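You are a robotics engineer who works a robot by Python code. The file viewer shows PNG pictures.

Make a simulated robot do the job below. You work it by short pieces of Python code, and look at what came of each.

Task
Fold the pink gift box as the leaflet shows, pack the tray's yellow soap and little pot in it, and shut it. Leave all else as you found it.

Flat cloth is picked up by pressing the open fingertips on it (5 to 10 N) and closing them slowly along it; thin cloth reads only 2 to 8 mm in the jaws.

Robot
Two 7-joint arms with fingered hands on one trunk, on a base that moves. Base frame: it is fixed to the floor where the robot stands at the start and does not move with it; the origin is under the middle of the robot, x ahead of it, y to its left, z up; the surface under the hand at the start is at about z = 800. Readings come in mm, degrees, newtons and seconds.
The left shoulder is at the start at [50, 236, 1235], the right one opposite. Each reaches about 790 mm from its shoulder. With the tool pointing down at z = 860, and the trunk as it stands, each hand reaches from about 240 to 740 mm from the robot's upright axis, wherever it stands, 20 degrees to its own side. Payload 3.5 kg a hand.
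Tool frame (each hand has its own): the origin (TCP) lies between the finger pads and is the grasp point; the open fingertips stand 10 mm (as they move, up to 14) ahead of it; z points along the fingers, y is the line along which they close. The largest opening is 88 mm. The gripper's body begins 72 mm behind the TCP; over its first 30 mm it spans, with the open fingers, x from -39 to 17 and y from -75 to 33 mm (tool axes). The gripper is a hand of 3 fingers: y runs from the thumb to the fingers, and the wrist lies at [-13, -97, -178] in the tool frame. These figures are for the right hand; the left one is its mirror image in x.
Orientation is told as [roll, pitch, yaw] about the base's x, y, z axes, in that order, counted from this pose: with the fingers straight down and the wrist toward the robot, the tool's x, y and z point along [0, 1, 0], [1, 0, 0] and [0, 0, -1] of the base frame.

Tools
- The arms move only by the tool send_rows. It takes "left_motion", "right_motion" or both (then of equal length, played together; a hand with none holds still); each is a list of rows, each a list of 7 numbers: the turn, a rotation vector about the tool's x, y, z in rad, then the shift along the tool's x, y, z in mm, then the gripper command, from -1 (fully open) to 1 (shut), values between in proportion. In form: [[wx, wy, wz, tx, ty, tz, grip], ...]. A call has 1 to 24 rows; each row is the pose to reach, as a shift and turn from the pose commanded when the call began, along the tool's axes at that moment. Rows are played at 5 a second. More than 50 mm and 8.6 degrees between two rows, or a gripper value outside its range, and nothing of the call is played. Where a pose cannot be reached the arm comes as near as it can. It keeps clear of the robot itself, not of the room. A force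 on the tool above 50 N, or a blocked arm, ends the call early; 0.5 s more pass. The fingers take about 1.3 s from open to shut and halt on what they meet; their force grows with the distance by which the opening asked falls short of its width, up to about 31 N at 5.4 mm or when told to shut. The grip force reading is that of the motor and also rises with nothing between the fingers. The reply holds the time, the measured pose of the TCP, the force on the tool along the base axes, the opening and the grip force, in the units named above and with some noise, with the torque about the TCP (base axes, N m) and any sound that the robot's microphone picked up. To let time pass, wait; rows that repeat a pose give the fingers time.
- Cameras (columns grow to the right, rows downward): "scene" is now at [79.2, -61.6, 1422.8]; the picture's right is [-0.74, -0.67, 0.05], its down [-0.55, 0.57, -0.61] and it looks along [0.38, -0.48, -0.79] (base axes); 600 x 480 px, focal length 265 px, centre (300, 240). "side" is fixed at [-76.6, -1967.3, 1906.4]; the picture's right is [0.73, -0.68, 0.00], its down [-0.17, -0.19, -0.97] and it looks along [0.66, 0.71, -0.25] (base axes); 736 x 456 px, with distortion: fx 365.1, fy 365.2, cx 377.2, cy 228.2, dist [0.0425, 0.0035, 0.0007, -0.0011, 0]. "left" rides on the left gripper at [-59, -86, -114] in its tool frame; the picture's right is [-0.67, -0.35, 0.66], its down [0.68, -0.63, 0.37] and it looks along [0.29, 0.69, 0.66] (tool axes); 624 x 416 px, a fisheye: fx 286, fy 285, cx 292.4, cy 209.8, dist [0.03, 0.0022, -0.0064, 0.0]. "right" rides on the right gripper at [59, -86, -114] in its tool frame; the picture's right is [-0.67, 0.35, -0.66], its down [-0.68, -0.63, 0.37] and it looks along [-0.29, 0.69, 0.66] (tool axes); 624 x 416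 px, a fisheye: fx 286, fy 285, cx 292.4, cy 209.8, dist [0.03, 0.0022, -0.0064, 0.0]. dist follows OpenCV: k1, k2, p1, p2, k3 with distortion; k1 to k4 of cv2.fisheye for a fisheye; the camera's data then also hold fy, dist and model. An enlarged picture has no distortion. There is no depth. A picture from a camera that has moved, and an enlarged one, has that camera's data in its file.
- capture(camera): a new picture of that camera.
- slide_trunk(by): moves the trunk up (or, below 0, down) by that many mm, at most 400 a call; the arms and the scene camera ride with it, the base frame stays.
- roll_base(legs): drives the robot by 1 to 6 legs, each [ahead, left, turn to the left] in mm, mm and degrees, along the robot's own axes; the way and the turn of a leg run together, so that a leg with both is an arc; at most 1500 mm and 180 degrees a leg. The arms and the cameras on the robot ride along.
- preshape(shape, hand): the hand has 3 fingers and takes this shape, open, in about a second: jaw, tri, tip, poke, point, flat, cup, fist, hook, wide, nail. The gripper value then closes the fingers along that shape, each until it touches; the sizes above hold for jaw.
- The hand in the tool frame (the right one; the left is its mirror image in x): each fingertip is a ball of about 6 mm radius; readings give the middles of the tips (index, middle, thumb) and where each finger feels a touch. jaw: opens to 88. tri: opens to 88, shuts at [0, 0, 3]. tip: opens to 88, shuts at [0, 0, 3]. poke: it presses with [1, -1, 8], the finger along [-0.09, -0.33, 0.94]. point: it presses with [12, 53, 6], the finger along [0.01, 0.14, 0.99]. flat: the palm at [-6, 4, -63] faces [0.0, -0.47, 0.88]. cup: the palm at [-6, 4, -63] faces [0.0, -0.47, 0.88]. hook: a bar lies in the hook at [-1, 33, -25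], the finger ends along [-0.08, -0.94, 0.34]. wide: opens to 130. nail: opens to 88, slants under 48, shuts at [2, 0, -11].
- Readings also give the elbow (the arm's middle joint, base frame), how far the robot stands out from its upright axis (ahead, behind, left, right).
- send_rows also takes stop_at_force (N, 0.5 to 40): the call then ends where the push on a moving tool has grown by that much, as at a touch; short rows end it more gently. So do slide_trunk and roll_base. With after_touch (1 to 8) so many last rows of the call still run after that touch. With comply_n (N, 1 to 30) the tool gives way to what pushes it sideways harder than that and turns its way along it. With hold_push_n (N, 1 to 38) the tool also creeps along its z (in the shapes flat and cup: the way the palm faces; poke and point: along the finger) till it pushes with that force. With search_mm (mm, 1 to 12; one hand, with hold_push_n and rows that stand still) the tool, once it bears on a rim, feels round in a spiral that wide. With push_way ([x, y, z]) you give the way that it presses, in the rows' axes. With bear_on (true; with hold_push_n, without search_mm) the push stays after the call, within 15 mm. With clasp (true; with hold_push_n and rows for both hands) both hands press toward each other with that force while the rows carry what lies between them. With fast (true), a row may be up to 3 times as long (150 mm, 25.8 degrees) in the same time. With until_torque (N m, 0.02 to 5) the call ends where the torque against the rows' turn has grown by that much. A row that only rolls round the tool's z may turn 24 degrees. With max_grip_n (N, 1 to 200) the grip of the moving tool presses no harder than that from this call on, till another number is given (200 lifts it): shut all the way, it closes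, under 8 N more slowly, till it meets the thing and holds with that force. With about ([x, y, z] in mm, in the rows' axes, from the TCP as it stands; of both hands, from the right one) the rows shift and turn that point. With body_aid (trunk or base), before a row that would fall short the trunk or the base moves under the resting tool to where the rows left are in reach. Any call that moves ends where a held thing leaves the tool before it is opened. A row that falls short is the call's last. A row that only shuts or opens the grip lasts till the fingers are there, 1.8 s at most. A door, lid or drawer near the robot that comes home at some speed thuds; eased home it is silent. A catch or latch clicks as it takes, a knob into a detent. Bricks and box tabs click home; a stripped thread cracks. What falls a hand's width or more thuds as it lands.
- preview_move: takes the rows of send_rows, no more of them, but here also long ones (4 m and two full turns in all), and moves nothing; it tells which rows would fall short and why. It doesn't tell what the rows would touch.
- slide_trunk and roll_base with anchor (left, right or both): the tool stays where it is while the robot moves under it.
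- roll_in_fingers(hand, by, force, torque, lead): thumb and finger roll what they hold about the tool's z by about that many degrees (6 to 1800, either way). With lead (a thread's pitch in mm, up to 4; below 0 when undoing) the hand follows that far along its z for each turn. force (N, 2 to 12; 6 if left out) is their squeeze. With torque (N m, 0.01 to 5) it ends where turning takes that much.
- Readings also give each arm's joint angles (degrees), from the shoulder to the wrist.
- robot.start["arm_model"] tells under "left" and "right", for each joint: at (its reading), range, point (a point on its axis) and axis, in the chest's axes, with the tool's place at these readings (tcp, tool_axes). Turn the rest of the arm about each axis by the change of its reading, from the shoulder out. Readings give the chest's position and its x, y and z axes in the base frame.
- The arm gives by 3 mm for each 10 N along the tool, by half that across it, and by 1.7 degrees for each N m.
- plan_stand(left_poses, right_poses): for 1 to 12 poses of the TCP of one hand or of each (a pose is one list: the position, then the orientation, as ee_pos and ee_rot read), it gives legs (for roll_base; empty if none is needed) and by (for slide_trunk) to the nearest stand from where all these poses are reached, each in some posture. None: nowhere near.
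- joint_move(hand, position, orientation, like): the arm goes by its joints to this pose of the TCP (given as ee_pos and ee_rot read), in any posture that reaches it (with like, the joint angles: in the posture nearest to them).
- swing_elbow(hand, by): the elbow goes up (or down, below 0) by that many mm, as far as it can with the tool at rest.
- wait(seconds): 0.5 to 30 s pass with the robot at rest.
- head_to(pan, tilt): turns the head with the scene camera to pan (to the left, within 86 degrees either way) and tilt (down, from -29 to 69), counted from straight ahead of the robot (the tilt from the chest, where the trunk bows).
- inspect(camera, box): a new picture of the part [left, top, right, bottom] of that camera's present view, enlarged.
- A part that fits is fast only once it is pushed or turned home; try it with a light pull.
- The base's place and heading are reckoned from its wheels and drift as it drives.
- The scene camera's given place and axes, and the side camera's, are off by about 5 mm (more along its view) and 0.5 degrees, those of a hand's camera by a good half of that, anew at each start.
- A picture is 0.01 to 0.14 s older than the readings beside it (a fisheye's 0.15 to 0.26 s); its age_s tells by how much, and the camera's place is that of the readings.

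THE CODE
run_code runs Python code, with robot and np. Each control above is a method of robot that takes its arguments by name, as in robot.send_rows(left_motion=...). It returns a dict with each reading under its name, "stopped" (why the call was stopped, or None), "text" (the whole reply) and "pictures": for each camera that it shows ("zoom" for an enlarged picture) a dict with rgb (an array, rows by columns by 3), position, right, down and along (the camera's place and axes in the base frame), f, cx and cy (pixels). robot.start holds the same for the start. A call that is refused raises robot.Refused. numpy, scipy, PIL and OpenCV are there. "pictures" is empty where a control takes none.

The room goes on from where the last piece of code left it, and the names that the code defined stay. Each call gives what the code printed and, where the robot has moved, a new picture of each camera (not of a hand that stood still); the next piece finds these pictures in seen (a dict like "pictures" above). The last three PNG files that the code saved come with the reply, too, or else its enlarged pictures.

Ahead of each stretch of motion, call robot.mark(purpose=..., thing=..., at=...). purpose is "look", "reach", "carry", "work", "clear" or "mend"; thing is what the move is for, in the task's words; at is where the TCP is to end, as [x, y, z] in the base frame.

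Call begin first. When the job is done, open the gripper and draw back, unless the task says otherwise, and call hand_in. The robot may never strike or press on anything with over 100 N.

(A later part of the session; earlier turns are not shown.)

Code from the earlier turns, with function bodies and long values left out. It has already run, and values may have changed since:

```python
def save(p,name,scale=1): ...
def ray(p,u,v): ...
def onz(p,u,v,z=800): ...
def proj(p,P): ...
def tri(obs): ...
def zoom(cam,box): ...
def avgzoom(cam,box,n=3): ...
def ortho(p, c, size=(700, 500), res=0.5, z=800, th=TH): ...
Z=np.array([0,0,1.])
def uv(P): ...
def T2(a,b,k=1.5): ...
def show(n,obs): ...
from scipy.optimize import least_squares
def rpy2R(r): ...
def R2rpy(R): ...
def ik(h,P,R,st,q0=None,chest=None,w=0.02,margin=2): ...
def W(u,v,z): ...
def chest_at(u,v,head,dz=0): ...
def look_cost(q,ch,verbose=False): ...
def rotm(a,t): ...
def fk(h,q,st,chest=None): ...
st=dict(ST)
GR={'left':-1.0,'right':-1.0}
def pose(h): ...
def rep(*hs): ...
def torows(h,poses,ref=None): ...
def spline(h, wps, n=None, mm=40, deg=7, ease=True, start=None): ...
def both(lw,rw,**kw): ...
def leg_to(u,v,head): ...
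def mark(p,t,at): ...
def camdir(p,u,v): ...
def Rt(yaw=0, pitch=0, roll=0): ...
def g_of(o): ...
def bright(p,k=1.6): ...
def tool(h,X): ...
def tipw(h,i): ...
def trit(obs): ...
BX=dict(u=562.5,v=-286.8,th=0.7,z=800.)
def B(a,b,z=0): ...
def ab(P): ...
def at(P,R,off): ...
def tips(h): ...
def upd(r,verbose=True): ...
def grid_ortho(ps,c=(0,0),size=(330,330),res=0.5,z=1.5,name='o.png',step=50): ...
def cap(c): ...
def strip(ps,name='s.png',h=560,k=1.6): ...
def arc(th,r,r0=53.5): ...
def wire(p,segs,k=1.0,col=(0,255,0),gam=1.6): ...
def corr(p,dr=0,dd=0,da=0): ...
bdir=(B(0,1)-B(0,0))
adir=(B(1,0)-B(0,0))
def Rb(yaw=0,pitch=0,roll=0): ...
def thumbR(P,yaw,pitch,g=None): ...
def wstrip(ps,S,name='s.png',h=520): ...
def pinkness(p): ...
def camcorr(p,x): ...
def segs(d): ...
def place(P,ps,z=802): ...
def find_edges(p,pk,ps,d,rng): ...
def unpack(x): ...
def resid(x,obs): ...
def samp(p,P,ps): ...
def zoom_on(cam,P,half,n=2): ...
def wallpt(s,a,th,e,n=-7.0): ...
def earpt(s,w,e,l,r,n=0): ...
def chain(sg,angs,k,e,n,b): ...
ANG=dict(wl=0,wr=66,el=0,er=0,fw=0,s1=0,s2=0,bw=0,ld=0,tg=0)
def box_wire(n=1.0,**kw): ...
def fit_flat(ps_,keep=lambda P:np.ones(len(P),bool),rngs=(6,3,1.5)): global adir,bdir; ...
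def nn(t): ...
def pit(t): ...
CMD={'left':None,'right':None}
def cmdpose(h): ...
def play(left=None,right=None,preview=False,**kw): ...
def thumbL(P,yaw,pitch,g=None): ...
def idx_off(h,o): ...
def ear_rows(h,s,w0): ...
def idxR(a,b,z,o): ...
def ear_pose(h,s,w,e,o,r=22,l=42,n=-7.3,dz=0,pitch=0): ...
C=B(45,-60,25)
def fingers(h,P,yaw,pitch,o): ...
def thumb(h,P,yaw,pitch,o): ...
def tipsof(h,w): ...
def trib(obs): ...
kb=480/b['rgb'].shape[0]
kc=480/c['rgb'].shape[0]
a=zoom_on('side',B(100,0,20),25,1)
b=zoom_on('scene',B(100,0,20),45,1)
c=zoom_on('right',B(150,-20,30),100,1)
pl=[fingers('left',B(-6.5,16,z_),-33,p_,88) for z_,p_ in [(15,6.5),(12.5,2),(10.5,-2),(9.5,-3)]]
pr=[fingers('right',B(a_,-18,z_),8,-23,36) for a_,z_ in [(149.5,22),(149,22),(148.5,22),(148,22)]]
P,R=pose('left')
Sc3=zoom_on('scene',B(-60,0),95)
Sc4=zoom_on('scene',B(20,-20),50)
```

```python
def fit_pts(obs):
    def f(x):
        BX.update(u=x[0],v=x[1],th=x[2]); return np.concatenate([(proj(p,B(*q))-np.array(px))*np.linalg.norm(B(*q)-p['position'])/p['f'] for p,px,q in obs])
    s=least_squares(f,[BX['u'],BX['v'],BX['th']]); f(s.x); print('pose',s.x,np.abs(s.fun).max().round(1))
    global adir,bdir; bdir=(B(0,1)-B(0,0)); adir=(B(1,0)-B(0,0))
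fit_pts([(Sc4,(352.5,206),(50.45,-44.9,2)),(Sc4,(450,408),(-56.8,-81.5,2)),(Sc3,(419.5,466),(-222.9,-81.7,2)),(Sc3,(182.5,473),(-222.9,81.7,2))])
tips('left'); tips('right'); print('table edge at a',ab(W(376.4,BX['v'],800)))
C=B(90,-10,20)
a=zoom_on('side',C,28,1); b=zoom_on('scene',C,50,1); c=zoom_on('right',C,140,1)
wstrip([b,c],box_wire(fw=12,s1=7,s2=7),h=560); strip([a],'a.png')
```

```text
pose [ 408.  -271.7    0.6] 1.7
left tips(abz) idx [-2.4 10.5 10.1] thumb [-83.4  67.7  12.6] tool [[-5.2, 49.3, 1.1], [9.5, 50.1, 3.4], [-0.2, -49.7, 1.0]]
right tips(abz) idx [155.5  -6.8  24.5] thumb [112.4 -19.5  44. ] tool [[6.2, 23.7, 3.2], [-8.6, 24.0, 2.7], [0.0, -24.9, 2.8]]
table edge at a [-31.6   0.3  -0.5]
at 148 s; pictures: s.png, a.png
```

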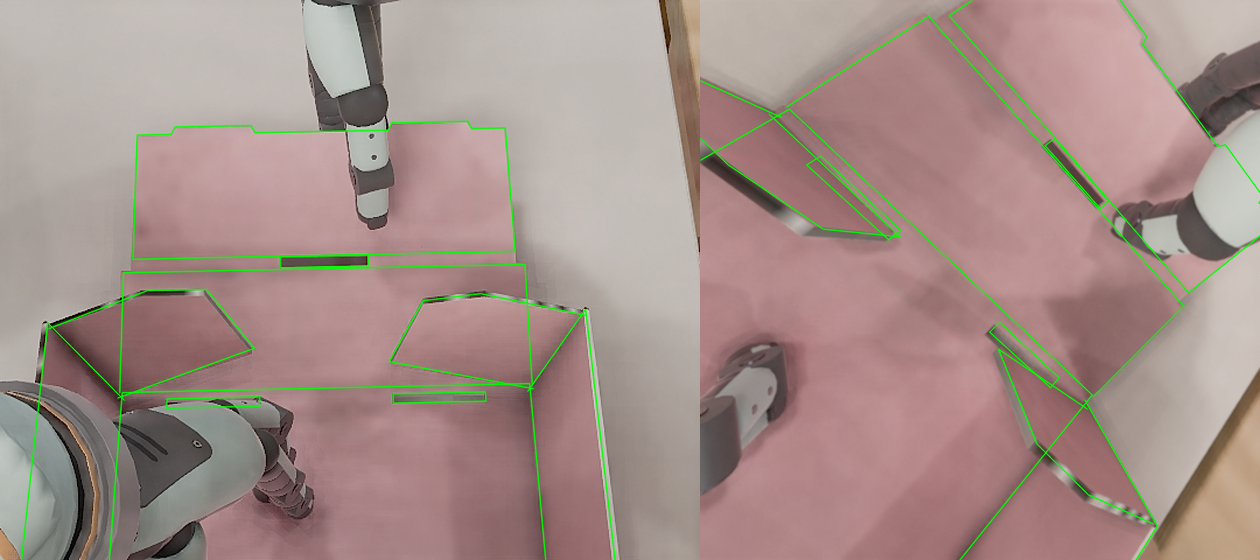

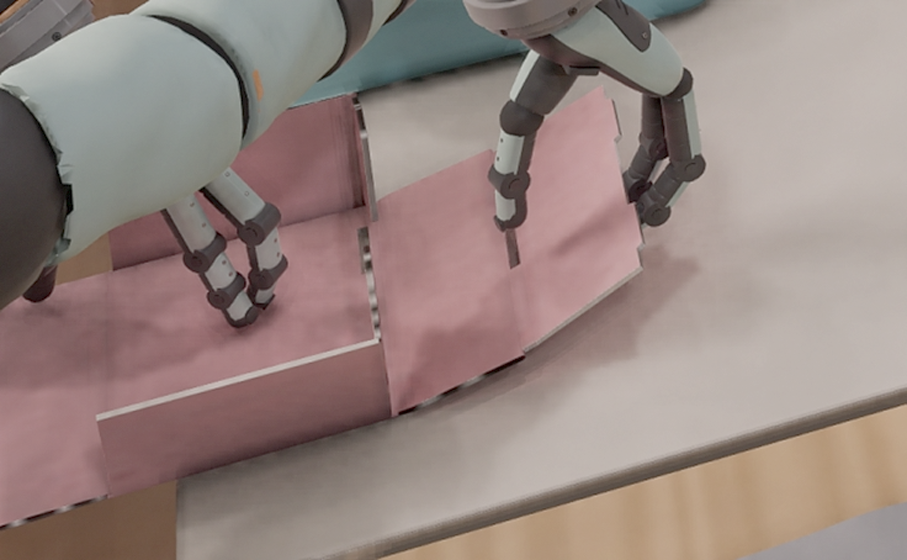

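```python
def hand_spheres(h,w):
    P,R,g_=w; o=44*(1-g_); y=o/2+5.5; S=[]
    def seg(a,b,r,n=3):
        for t in np.linspace(0,1,n): S.append((*(np.array(a)*(1-t)+np.array(b)*t),r))
    seg((61,-90,-118),(63,-95,-124),19,2); seg((22,-66,-114),(55,-85,-116),9,3)
    seg((-13,-58,-126),(-13,-97,-178),41,3); seg((-8,-38,-100),(0,16,-72),21,4)
    ym=-22-0.34*(y+0.5)
    seg((0,-38,-78),(0,ym,-48),15,2); seg((0,ym,-42),(0,-y-6+0.12*o,-18),8,2); seg((0,-y-6+0.12*o,-18),(0,-y,2),7,2)
    yp=33+0.22*y
    for x0,x1 in((11,5),(-8,-9.5)):
        seg((x0,29,-66),(x0*.5+x1*.5,yp,-32),8.5,3); seg((x0*.5+x1*.5,yp,-32),(x1,y,3),7,4)
    S=np.array(S)
    if h=='left': S[:,0]*=-1
    return P+S[:,:3]@R.T,S[:,3]
def clear(wl,wr):
    A,ra=hand_spheres('left',wl); Bq,rb=hand_spheres('right',wr)
    D=np.linalg.norm(A[:,None]-Bq[None],axis=2)-ra[:,None]-rb[None]; i,j=np.unravel_index(D.argmin(),D.shape); return round(float(D.min())),int(i),int(j)
def now(h): return (*pose(h),GR[h])
IDX=np.array([5.5,24.0,3.2])
def idxpose(fw,phi,e,yaw,pitch,b=-10,o=36,n=-7.2):
    R=Rb(yaw,pitch); return (at(chain(1,[fw,phi/2,phi/2],2,e,n,b),R,IDX),R,g_of(o))
print(ab(chain(1,[12,7,7],2,52,-1.25,0)), ab(pose('right')[0]+pose('right')[1]@np.array([6,26.2,-8.9])))
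plan=[(16,18,41,8,-23,-9.6),(22,24,40.5,8,-23,-7.4),(30,30,39.5,9,-21,-7.2),(39,37,38.5,12,-18,-7.2),(48,43,37.5,15,-14,-7.2),(57,49,36.5,19,-10,-7.2),(66,52,35.5,23,-6,-7.2),(75,54,34.5,26,-2,-7.2),(83,56,34,29,2,-7.2),(90,58,33.5,31,5,-7.2),(91,72,32.5,32,9,-7.2),(91,86,31.5,33,13,-7.2),(91,100,30.5,34,16,-7.4)]
for fw,phi,e,yw,pt,n_ in plan:
    w=idxpose(fw,phi,e,yw,pt,n=n_); print(fw,phi,ab(w[0]+w[1]@IDX),tipsof('right',w)[1],clear(now('left'),w))
t=play(right=[idxpose(fw,phi,e,yw,pt,n=n_) for fw,phi,e,yw,pt,n_ in plan],preview=True)
```

```text
[161.7   0.   35.8] [162.5  -5.9  34.6]
16 18 [152.6 -10.   33.3] [110.3 -21.5  53.6] (104, 27, 17)
22 24 [144.4 -10.   48.4] [102.1 -21.5  68.7] (98, 27, 17)
30 30 [132.9 -10.   62.7] [ 90.1 -22.3  81.4] (92, 27, 17)
39 37 [117.5 -10.   75.4] [ 74.5 -24.8  91.9] (85, 26, 17)
48 43 [100.8 -10.   84.1] [ 57.6 -27.3  97.3] (75, 19, 17)
57 49 [ 83.2 -10.   89. ] [ 40.6 -30.5  99. ] (65, 19, 17)
66 52 [ 67.6 -10.   90.7] [ 26.  -33.6  97.4] (56, 18, 17)
75 54 [ 52.8 -10.   90. ] [ 12.2 -35.9  93.4] (48, 18, 17)
83 56 [ 39.7 -10.   87.5] [  0.4 -38.1  87.6] (43, 18, 17)
90 58 [ 28.8 -10.   83.7] [ -9.5 -39.4  81.2] (39, 19, 24)
91 72 [ 22.8 -10.   75.8] [-14.7 -39.9  69.9] (31, 19, 24)
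91 86 [ 20.1 -10.   67.7] [-16.4 -40.3  58.6] (27, 19, 24)
91 100 [ 19.4 -10.   59.8] [-16.2 -40.6  48.2] (23, 20, 24)
every row is in reach
at 148 s; pictures: scene, side
```

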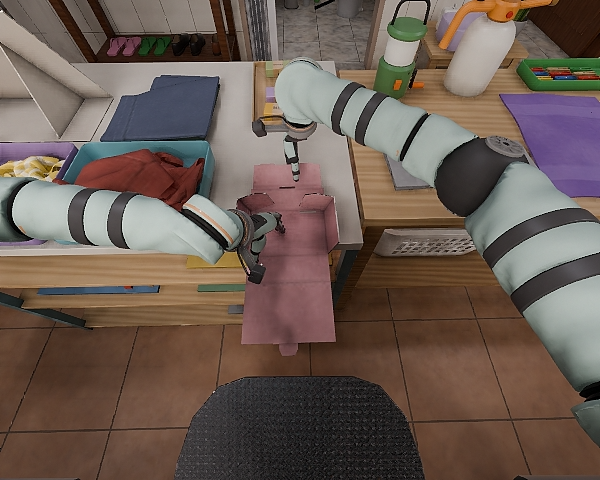

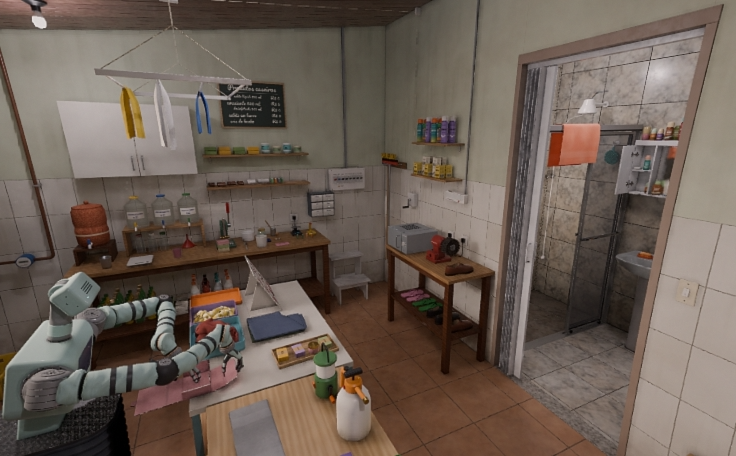

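```python
plan=[(16,18,40.7,8,-23),(22,24,39.7,8,-23),(30,30,38.5,9,-21),(39,37,37.3,12,-18),(48,43,36.2,15,-14),(57,49,35,19,-10),(66,52,34.2,23,-6),(75,54,33.5,26,-2),(83,56,32.9,29,2),(90,58,32.2,31,5),(91,72,31,32,9),(91,86,30,33,13),(91,100,29,34,16)]
rows=[idxpose(*p,b=-8) for p in plan[:5]]
mark('work','pink gift box, front wall',rows[-1][0])
play(right=rows+[rows[-1]]*2); rep(); tips('right')
C=B(80,-10,45)
a=zoom_on('side',C,28,1); b=zoom_on('scene',C,50,1); c=zoom_on('right',C,150,1)
wstrip([b,c],box_wire(fw=48,s1=21.5,s2=21.5),h=560); strip([a],'a.png')
```

```text
* left_mean force [-1.94, 1.99, 17.84]
  * left_still pressing with 18
  * left_touch [None, [8.1, 52.2, 10.0], None]
  * right_mean force [1.52, -0.03, 0.4]
  * right_touch [[6.1, 18.8, 3.5], None, None]
left uv [ 366.5 -231.4  813.2] rpy [  0.2   0.8 -49.2] F(uvz) [-3.2  2.  17.9] open 88.1 gf 0.1 q [ 79.  55. -82. 129.  59. -77.  94.]
right uv [ 487.8 -290.7  891.3] rpy [-0.1 13.7 -2.1] F(uvz) [ 1.4 -0.3  0.4] open 35.9 gf 0.1 q [ 90.  33. -65.  88.  94. -98.  87.]
right tips(abz) idx [100.1  -9.   82.2] thumb [ 55.6 -26.1  94. ] tool [[5.2, 24.0, 3.0], [-9.7, 24.2, 2.6], [0.0, -24.9, 2.8]]
at 150 s; pictures: scene, right, side, s.png, a.png
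```

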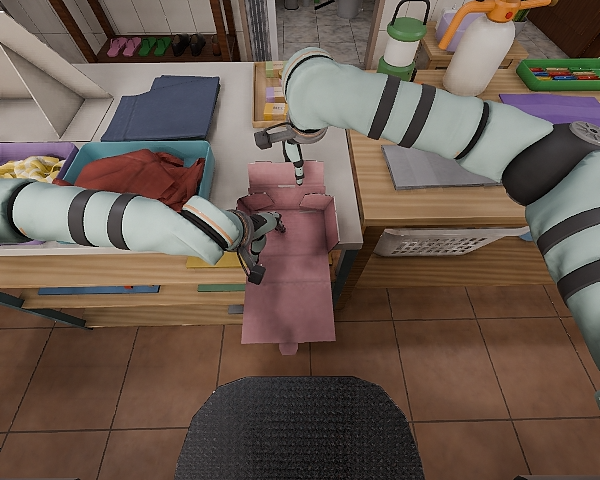

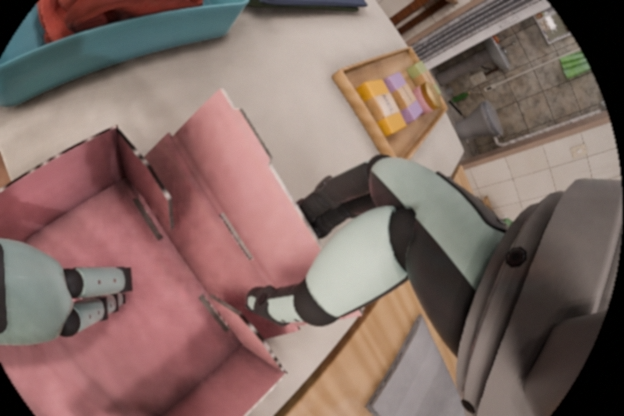

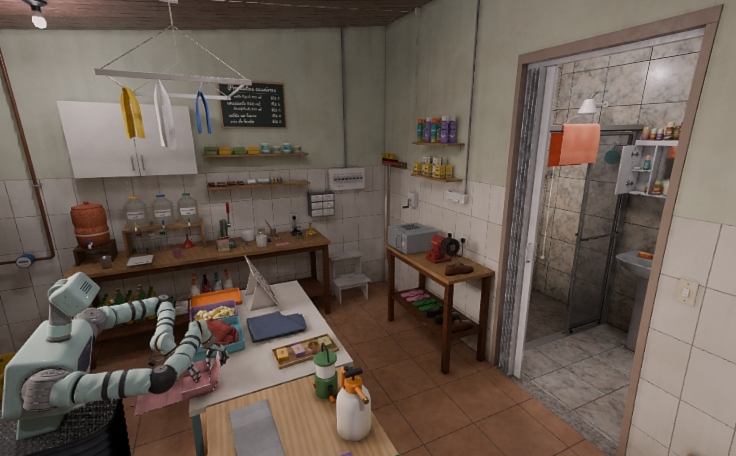

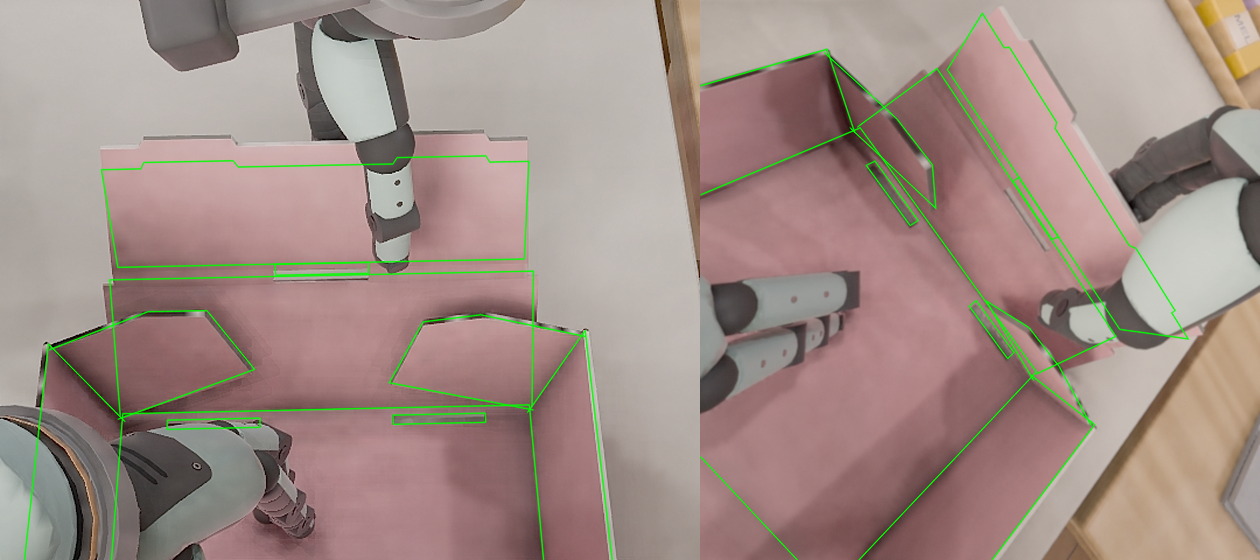

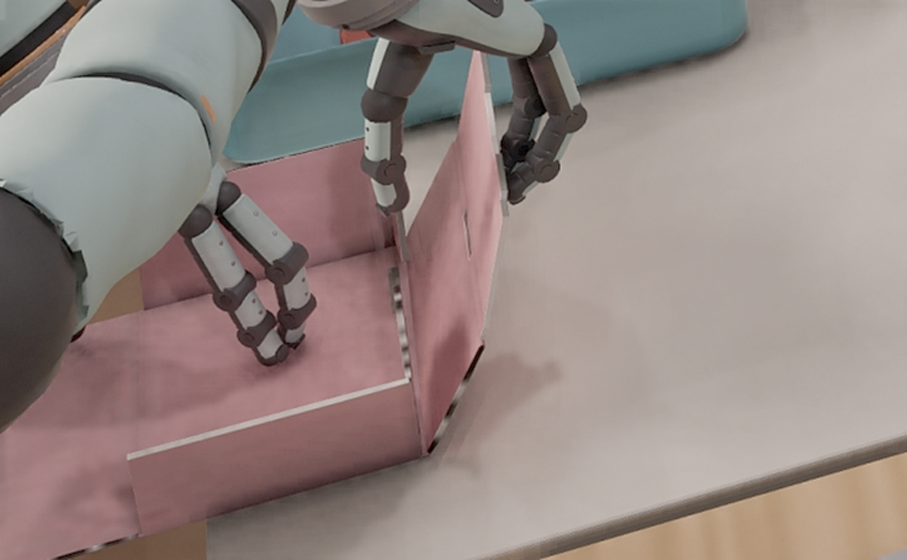

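```python
import inspect as _i
print(plan); print(ANG); print(BX)
rep()
```

```text
[(16, 18, 40.7, 8, -23), (22, 24, 39.7, 8, -23), (30, 30, 38.5, 9, -21), (39, 37, 37.3, 12, -18), (48, 43, 36.2, 15, -14), (57, 49, 35, 19, -10), (66, 52, 34.2, 23, -6), (75, 54, 33.5, 26, -2), (83, 56, 32.9, 29, 2), (90, 58, 32.2, 31, 5), (91, 72, 31, 32, 9), (91, 86, 30, 33, 13), (91, 100, 29, 34, 16)]
{'wl': 67.5, 'wr': 71, 'el': 85, 'er': 90, 'fw': 0, 's1': 0, 's2': 0, 'bw': 0, 'ld': 0, 'tg': 0}
{'u': np.float64(407.98081363546515), 'v': np.float64(-271.7374703416597), 'th': np.float64(0.5597593726237188), 'z': 800.5}
left uv [ 366.5 -231.4  813.2] rpy [  0.2   0.8 -49.2] F(uvz) [-3.2  2.  17.9] open 88.1 gf 0.1 q [ 79.  55. -82. 129.  59. -77.  94.]
right uv [ 487.8 -290.7  891.3] rpy [-0.1 13.7 -2.1] F(uvz) [ 1.4 -0.3  0.4] open 35.9 gf 0.1 q [ 90.  33. -65.  88.  94. -98.  87.]
at 150 s; pictures: none, as the robot has not moved
```

```python
ANG.update(fw=55,s1=15,s2=15)
c=B(60,0,45)
ps=[zoom_on('scene',c,130),zoom_on('left',c,130),zoom_on('right',c,130)]
wstrip(ps,box_wire(),'s.png',h=600)
strip(ps,'t.png',h=600)
tips('left');tips('right')
```

```text
left tips(abz) idx [-2.3 10.  10.9] thumb [-83.2  67.2  12.4] tool [[-5.2, 49.3, 1.1], [9.3, 50.3, 4.3], [-0.2, -49.7, 1.0]]
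right tips(abz) idx [100.1  -9.   82.2] thumb [ 55.6 -26.1  94. ] tool [[5.2, 24.0, 3.0], [-9.7, 24.2, 2.6], [0.0, -24.9, 2.8]]
at 150 s; pictures: s.png, t.png
```

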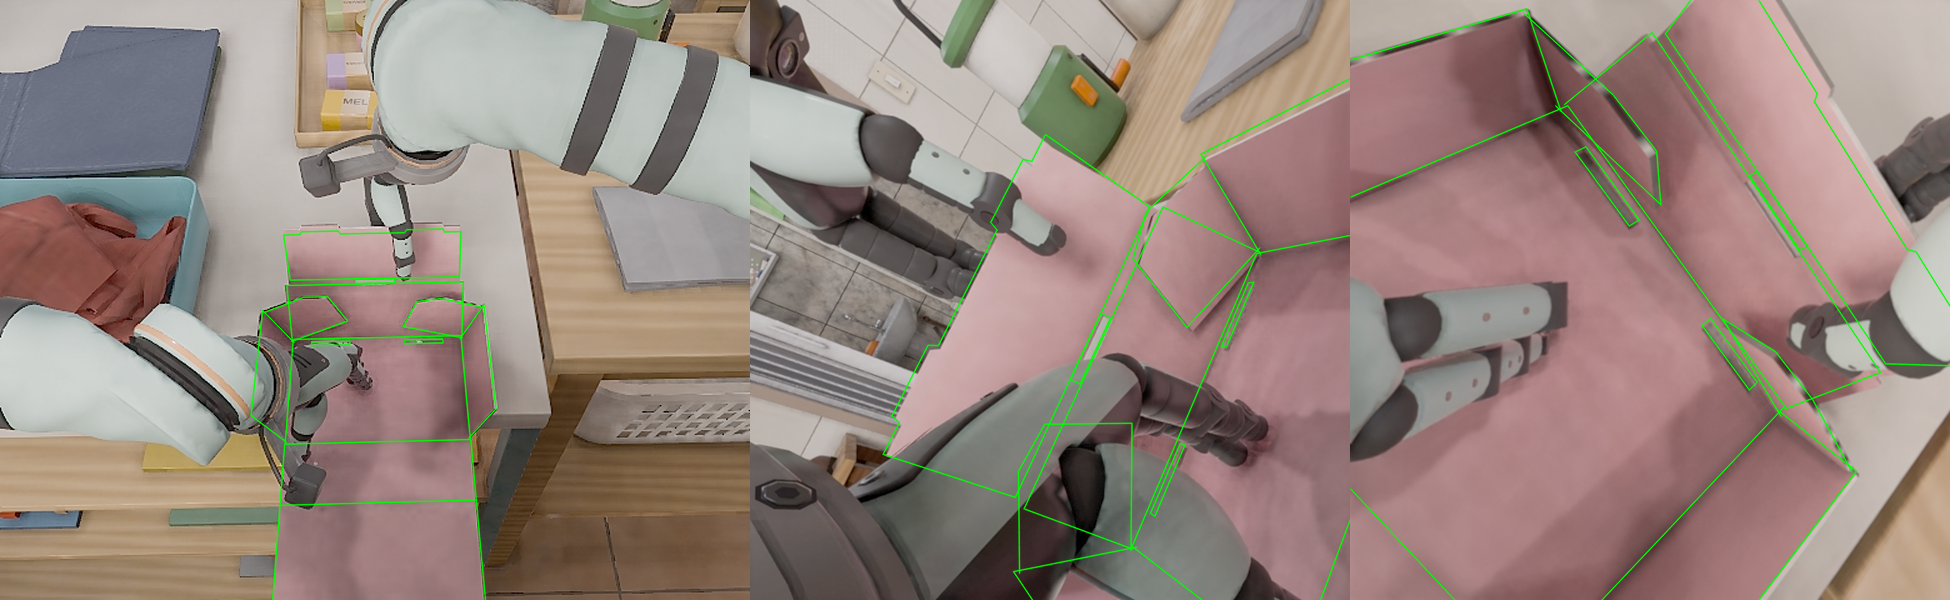

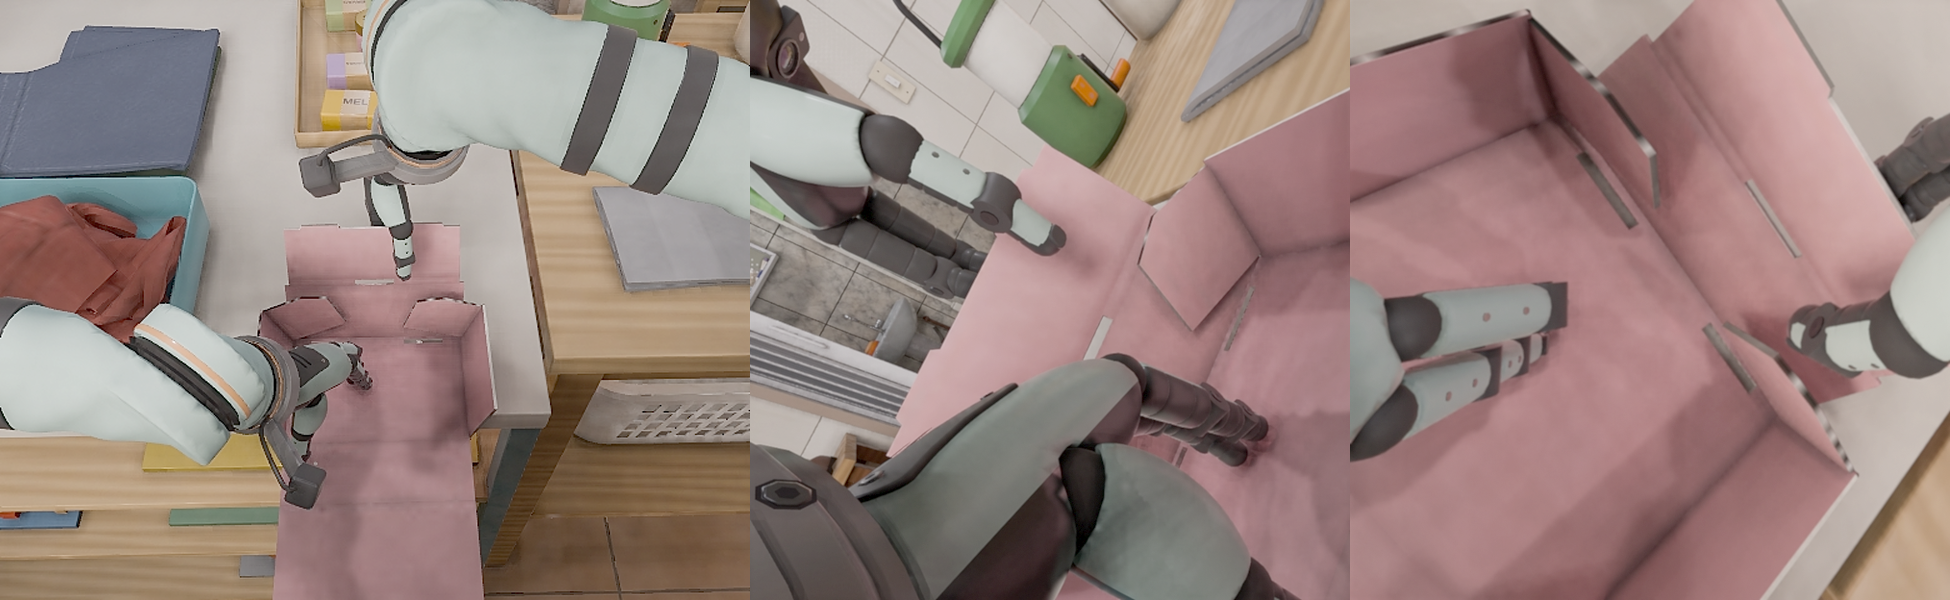

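```python
def rect_d(C,r,O,E1,E2):
    l1,l2=np.linalg.norm(E1),np.linalg.norm(E2); e1,e2=E1/l1,E2/l2
    q=C-O; x=np.clip(q@e1,0,l1); y=np.clip(q@e2,0,l2)
    return np.linalg.norm(q-x[:,None]*e1-y[:,None]*e2,axis=1)-r-1.25
def panels(**kw):
    A=dict(ANG,**kw); F=[A['fw'],A['s1'],A['s2']]; K=[A['bw'],A['ld'],A['tg']]; D={}
    def R3(O,X,Y): return (O,X-O,Y-O)
    D['floor']=R3(B(-56.8,-81,1.2),B(56.3,-81,1.2),B(-56.8,81,1.2))
    D['front']=R3(chain(1,F,0,0,0,-82),chain(1,F,0,53.6,0,-82),chain(1,F,0,0,0,82))
    D['inner']=R3(chain(1,F,2,0,0,-78),chain(1,F,2,52,0,-78),chain(1,F,2,0,0,78))
    for s,nm,w,e in((1,'L',A['wl'],A['el']),(-1,'R',A['wr'],A['er'])):
        D['tab'+nm]=R3(chain(1,F,2,52,0,s*28),chain(1,F,2,55.1,0,s*28),chain(1,F,2,52,0,s*61.5))
        D['wall'+nm]=R3(wallpt(s,-54.6,w,0,0),wallpt(s,53,w,0,0),wallpt(s,-54.6,w,53.4,0))
        D['ear'+nm]=R3(earpt(s,w,e,0,3.5),earpt(s,w,e,55,3.5),earpt(s,w,e,0,51.4))
    D['back']=R3(chain(-1,K,0,0,0,-82),chain(-1,K,0,56.6,0,-82),chain(-1,K,0,0,0,82))
    D['lid']=R3(chain(-1,K,1,0,0,-82),chain(-1,K,1,109.5,0,-82),chain(-1,K,1,0,0,82))
    D['tongue']=R3(chain(-1,K,2,0,0,-15),chain(-1,K,2,18.7,0,-15),chain(-1,K,2,0,0,15))
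    return D
def boxclear(h,w,lim=12,**kw):
    C,r=hand_spheres(h,w); out={}
    for k,p in panels(**kw).items():
        d=rect_d(C,r,*p)
        if d.min()<lim: out[k]=(round(float(d.min()),1),int(d.argmin()))
    return out
C,r=hand_spheres('right',(np.zeros(3),np.eye(3),g_of(36)))
for i,(c,x) in enumerate(zip(C,r)): print(i,c.round(0),x,end=' | ')
print()
wl=now('left'); print(wl[2])
pl=[(55,30,32,15,-14),(63,33,31.5,18,-11),(71,36,31,21,-8),(79,39,30.5,24,-5),(86,43,30,27,-2),(90,50,29.5,29,1),(90,62,29,31,4),(90,75,28.5,32,8),(90,90,28,33,12),(90,105,27,34,16),(90,120,26,34,20)]
for p in pl:
    w=idxpose(*p,b=-9,n=-7.8); kw=dict(fw=p[0],s1=p[1]/2,s2=p[1]/2)
    print(p,[t.round(0) for t in tipsof('right',w)],clear(wl,w),'R',boxclear('right',w,**kw),'L',boxclear('left',wl,**kw))
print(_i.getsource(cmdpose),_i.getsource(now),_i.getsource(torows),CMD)
```

```text
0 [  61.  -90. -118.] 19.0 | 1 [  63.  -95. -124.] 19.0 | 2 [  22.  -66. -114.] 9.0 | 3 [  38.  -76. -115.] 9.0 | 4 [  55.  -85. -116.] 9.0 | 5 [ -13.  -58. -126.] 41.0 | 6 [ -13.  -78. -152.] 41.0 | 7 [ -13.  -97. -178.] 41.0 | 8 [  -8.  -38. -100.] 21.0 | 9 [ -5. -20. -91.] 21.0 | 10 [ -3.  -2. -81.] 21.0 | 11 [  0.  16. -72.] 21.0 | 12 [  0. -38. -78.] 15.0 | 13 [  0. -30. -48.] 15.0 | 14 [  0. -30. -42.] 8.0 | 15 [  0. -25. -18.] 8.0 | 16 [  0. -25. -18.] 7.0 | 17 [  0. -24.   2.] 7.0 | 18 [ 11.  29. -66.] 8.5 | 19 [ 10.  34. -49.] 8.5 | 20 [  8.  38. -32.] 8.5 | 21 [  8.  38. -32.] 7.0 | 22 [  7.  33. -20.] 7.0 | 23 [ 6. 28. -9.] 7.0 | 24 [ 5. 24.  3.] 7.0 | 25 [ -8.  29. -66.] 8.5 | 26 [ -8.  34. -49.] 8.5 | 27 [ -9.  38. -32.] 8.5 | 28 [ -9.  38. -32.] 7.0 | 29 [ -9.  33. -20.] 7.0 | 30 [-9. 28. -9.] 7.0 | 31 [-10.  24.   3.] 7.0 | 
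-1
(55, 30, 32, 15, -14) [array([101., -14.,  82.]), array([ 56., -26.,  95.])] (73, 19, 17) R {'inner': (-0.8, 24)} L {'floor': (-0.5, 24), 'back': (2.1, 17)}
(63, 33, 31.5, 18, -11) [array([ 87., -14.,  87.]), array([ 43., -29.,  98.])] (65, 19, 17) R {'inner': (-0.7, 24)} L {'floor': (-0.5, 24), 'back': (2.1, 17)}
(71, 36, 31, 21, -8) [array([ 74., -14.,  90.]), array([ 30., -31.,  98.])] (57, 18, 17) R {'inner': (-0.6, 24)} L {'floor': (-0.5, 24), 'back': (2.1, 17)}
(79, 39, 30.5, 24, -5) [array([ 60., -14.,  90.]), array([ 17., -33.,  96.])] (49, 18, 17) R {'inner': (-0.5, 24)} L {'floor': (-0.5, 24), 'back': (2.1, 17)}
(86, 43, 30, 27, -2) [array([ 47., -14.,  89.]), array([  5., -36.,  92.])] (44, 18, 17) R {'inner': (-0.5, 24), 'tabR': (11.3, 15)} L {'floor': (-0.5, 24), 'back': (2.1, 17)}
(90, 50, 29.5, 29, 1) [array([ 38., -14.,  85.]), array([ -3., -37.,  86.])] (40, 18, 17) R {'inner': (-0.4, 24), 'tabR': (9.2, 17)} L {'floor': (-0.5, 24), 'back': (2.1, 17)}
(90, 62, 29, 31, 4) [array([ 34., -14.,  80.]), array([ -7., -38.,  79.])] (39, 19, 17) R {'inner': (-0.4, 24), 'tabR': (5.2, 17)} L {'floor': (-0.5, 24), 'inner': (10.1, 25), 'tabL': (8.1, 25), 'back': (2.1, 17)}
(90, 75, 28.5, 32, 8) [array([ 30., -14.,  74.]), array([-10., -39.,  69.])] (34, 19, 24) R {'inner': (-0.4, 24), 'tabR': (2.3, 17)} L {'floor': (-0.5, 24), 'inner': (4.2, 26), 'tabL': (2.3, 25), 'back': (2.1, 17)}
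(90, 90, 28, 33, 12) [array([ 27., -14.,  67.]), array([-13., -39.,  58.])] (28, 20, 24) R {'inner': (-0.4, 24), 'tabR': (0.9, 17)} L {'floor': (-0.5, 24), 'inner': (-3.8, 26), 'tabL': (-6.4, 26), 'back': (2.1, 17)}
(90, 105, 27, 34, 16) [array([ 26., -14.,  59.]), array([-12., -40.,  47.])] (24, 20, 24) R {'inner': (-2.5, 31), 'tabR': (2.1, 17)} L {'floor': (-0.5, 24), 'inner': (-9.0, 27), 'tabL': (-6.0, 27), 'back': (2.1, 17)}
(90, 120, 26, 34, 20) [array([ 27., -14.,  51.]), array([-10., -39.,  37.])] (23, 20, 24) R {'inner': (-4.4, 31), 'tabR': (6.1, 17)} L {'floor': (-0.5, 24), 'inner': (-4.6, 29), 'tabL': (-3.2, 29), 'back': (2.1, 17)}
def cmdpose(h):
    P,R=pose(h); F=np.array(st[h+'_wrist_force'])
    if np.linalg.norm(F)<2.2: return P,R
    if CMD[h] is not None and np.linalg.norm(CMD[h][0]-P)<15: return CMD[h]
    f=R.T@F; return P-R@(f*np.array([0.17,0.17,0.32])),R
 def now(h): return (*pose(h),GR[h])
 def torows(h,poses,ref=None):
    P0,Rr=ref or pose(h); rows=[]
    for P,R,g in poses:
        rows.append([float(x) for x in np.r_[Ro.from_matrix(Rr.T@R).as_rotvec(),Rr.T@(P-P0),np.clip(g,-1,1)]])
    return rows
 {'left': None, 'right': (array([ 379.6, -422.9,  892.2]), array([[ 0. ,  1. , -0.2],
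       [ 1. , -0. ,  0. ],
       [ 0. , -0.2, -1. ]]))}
at 150 s; pictures: none, as the robot has not moved
```

```python
P0,R0=cmdpose('left')
pl=[(59,31.5,31.8,16.5,-12.5),(65,33.5,31.5,18.5,-10),(72,36,31,21.5,-7.5),(79,39,30.5,24,-5),(84,41.5,30.2,26,-3),(86,43,30,27,-2)]
sh=[6,16,28,39,47,50]
L=[(P0+adir*s,R0,-1) for s in sh]
Rr_=[]
for k,(p,s) in enumerate(zip(pl,sh)):
    w=idxpose(*p,b=-9,n=-7.8,o=36); Rr_.append((w[0]+adir*s,w[1],w[2]))
print([clear(a,b) for a,b in zip(L,Rr_)])
t=play(left=L,right=Rr_,preview=True)
mark('work','pink gift box: front wall up, box slid onto the table',Rr_[-1][0])
r=play(left=L,right=Rr_); rep()
BX['u']+=50*np.cos(np.radians(BX['th'])); BX['v']+=50*np.sin(np.radians(BX['th']))
tips('left');tips('right'); print(st['left_touch'],st['right_touch'])
ANG.update(fw=86,s1=21.5,s2=21.5)
c=B(40,0,45)
ps=[zoom_on('scene',c,130),zoom_on('left',c,130),zoom_on('right',c,130)]
wstrip(ps,box_wire(),'s.png',h=600)
strip(ps,'t.png',h=600)
```

```text
[(54, 11, 17), (44, 11, 17), (33, 11, 17), (22, 11, 17), (15, 11, 17), (12, 11, 17)]
every row is in reach
Traceback (most recent call last):
  File "code82", line 11, in <module>
    r=play(left=L,right=Rr_); rep()
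  File "code57", line 19, in play
    r=upd(robot.send_rows(**{h+'_motion':torows(h,x[i:i+m],ref[h]) for h,x in hs.items()},**kw))
          ~~~~~~~~~~~~~~~^^^^^^^^^^^^^^^^^^^^^^^^^^^^^^^^^^^^^^^^^^^^^^^^^^^^^^^^^^^^^^^^^^^^^^
Refused: row 1 steps farther than a row can; nothing moved
at 150 s; pictures: scene, side
```

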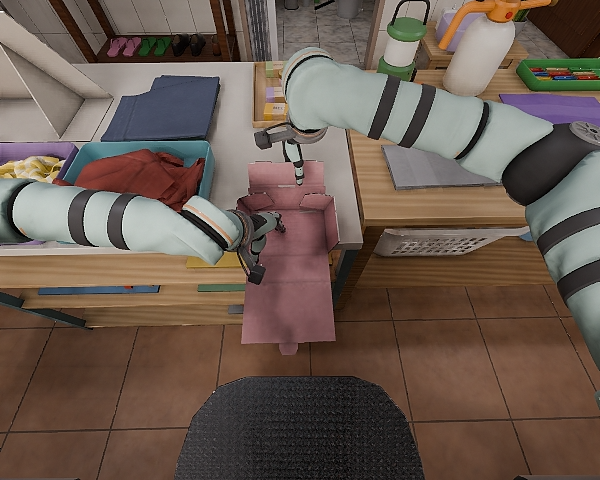

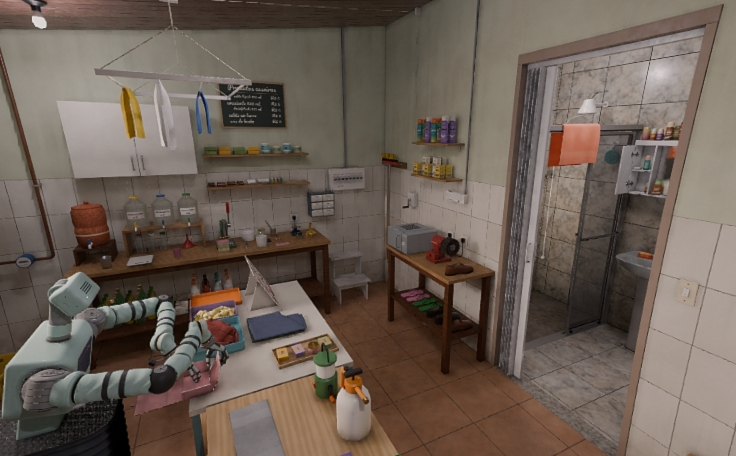

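```python
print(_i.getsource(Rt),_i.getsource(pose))
import types,dis
used={}
for n_,f_ in list(globals().items()):
    if isinstance(f_,types.FunctionType):
        def gl(co):
            s={i.argval for i in dis.get_instructions(co) if i.opname=='LOAD_GLOBAL'}
            for k in co.co_consts:
                if isinstance(k,types.CodeType): s|=gl(k)
            return s
        for g_ in gl(f_.__code__):
            if g_ in globals() and not isinstance(globals()[g_],(types.FunctionType,types.ModuleType,type)): used.setdefault(g_,[]).append(n_)
print(used)
```

```text
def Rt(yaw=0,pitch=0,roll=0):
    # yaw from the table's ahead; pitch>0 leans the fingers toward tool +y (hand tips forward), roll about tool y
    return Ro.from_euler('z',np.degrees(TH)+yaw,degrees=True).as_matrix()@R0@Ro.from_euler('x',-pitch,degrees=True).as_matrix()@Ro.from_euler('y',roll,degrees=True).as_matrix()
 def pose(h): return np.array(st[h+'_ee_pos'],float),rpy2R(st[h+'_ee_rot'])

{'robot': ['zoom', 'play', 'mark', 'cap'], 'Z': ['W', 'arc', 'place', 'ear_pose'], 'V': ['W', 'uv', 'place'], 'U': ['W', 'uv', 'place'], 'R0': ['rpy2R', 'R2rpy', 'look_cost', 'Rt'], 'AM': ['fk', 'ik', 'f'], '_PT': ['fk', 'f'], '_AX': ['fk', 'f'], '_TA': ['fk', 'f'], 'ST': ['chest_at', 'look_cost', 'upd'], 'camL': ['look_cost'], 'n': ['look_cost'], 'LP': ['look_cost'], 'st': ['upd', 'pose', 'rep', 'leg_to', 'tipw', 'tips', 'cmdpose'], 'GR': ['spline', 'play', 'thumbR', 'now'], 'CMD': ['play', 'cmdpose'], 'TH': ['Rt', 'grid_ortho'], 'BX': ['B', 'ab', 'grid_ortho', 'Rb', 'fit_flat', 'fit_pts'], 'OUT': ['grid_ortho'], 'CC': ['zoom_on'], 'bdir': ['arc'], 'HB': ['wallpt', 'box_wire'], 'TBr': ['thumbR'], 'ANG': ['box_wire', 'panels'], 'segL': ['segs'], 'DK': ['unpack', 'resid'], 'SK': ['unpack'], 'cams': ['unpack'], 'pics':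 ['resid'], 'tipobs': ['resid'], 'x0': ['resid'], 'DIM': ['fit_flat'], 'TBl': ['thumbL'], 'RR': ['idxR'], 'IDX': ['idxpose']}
at 150 s; pictures: none, as the robot has not moved
```

```python
R0=np.array([[0,1,0],[1,0,0],[0,0,-1.]]).T
print(BX,IDX); tips('left');tips('right')
Pl,Rl=cmdpose('left')
rowsL=[(Pl+adir*s,Rl,-1) for s in sh]
rowsR=[]
for p,s in zip(pl,sh):
    w=idxpose(*p,b=-9,n=-7.8,o=36); rowsR.append((w[0]+adir*s,w[1],w[2]))
print([clear(a,b) for a,b in zip(rowsL,rowsR)])
print(np.round(torows('left',rowsL,cmdpose('left')),2)); print(np.round(torows('right',rowsR,cmdpose('right')),2))
t=play(left=rowsL,right=rowsR,preview=True)
```

```text
{'u': np.float64(407.98081363546515), 'v': np.float64(-271.7374703416597), 'th': np.float64(0.5597593726237188), 'z': 800.5} [ 5.5 24.   3.2]
left tips(abz) idx [-2.3 10.  10.9] thumb [-83.2  67.2  12.4] tool [[-5.2, 49.3, 1.1], [9.3, 50.3, 4.3], [-0.2, -49.7, 1.0]]
right tips(abz) idx [100.1  -9.   82.2] thumb [ 55.6 -26.1  94. ] tool [[5.2, 24.0, 3.0], [-9.7, 24.2, 2.6], [0.0, -24.9, 2.8]]
[(70, 11, 17), (64, 11, 17), (57, 18, 17), (50, 18, 17), (46, 18, 17), (45, 18, 17)]
[[ 0.   0.   0.   3.2  5.1 -0.1 -1. ]
 [ 0.   0.   0.   8.6 13.5 -0.2 -1. ]
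 [ 0.   0.   0.  15.  23.6 -0.3 -1. ]
 [ 0.   0.   0.  20.9 32.9 -0.4 -1. ]
 [ 0.   0.   0.  25.2 39.7 -0.5 -1. ]
 [ 0.   0.   0.  26.8 42.2 -0.5 -1. ]]
[[-0.  -0.  -0.  -0.7 -1.5 -1.8  0.2]
 [-0.1 -0.  -0.1 -1.5 -2.3 -3.9  0.2]
 [-0.1 -0.  -0.1 -2.6 -2.6 -4.9  0.2]
 [-0.1 -0.  -0.2 -3.3 -3.7 -3.9  0.2]
 [-0.2 -0.  -0.2 -3.8 -4.1 -2.   0.2]
 [-0.2 -0.  -0.2 -4.  -4.4 -0.6  0.2]]
every row is in reach
at 150 s; pictures: scene, side
```

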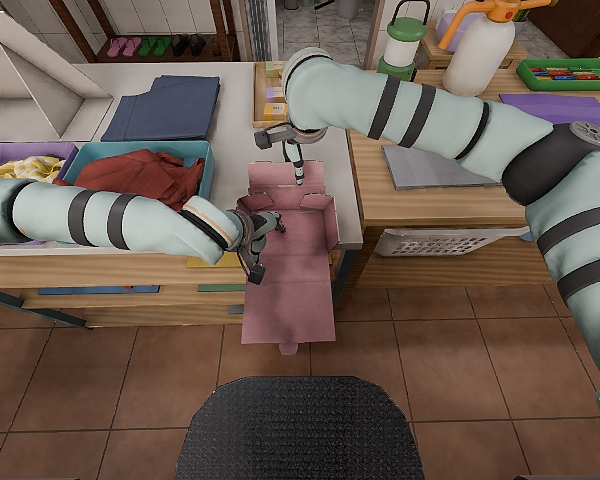

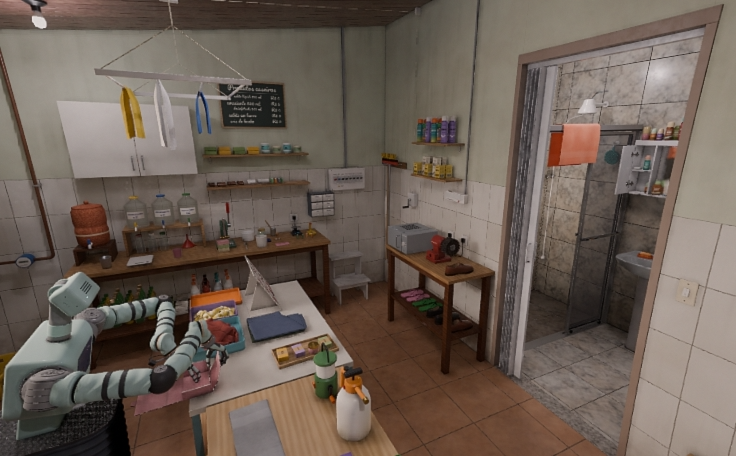

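```python
mark('work','pink gift box: front wall up, box slid onto the table',rowsR[-1][0])
r=play(left=rowsL,right=rowsR); rep()
BX['u']+=49*np.cos(np.radians(BX['th'])); BX['v']+=49*np.sin(np.radians(BX['th']))
tips('left');tips('right'); print(st['left_touch'],st['right_touch'])
ANG.update(fw=86,s1=21.5,s2=21.5)
c=B(40,0,45)
ps=[zoom_on('scene',c,130),zoom_on('left',c,130),zoom_on('right',c,130)]
wstrip(ps,box_wire(),'s.png',h=600)
strip(ps,'t.png',h=600)
```

```text
* left_touch [None, [10.3, 59.2, 7.2], None]
  * right_touch [[7.1, 20.6, 2.2], None, None]
left uv [ 415.1 -229.3  812.3] rpy [  0.1   0.7 -49.4] F(uvz) [-9.2  1.8 18.2] open 88.1 gf 0.1 q [ 80.  54. -80. 119.  62. -69.  84.]
right uv [ 485.7 -295.4  893.8] rpy [ 0.1  2.  10.3] F(uvz) [ 2.9 -1.1 -0.1] open 36.4 gf 0.1 q [ 83.  38. -62.  99.  80. -87.  75.]
left tips(abz) idx [-2.8 11.5 10.1] thumb [-83.5  69.   11.4] tool [[-5.2, 49.3, 1.1], [10.9, 55.0, 3.1], [-0.2, -49.7, 1.0]]
right tips(abz) idx [ 47.3 -10.7  89.7] thumb [  6.2 -35.8  91.4] tool [[3.6, 23.2, 2.8], [-8.7, 24.3, 3.7], [0.0, -24.9, 2.8]]
[None, [10.3, 59.2, 7.2], None] [[7.1, 20.6, 2.2], None, None]
at 152 s; pictures: scene, right, left, side, s.png, t.png
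```

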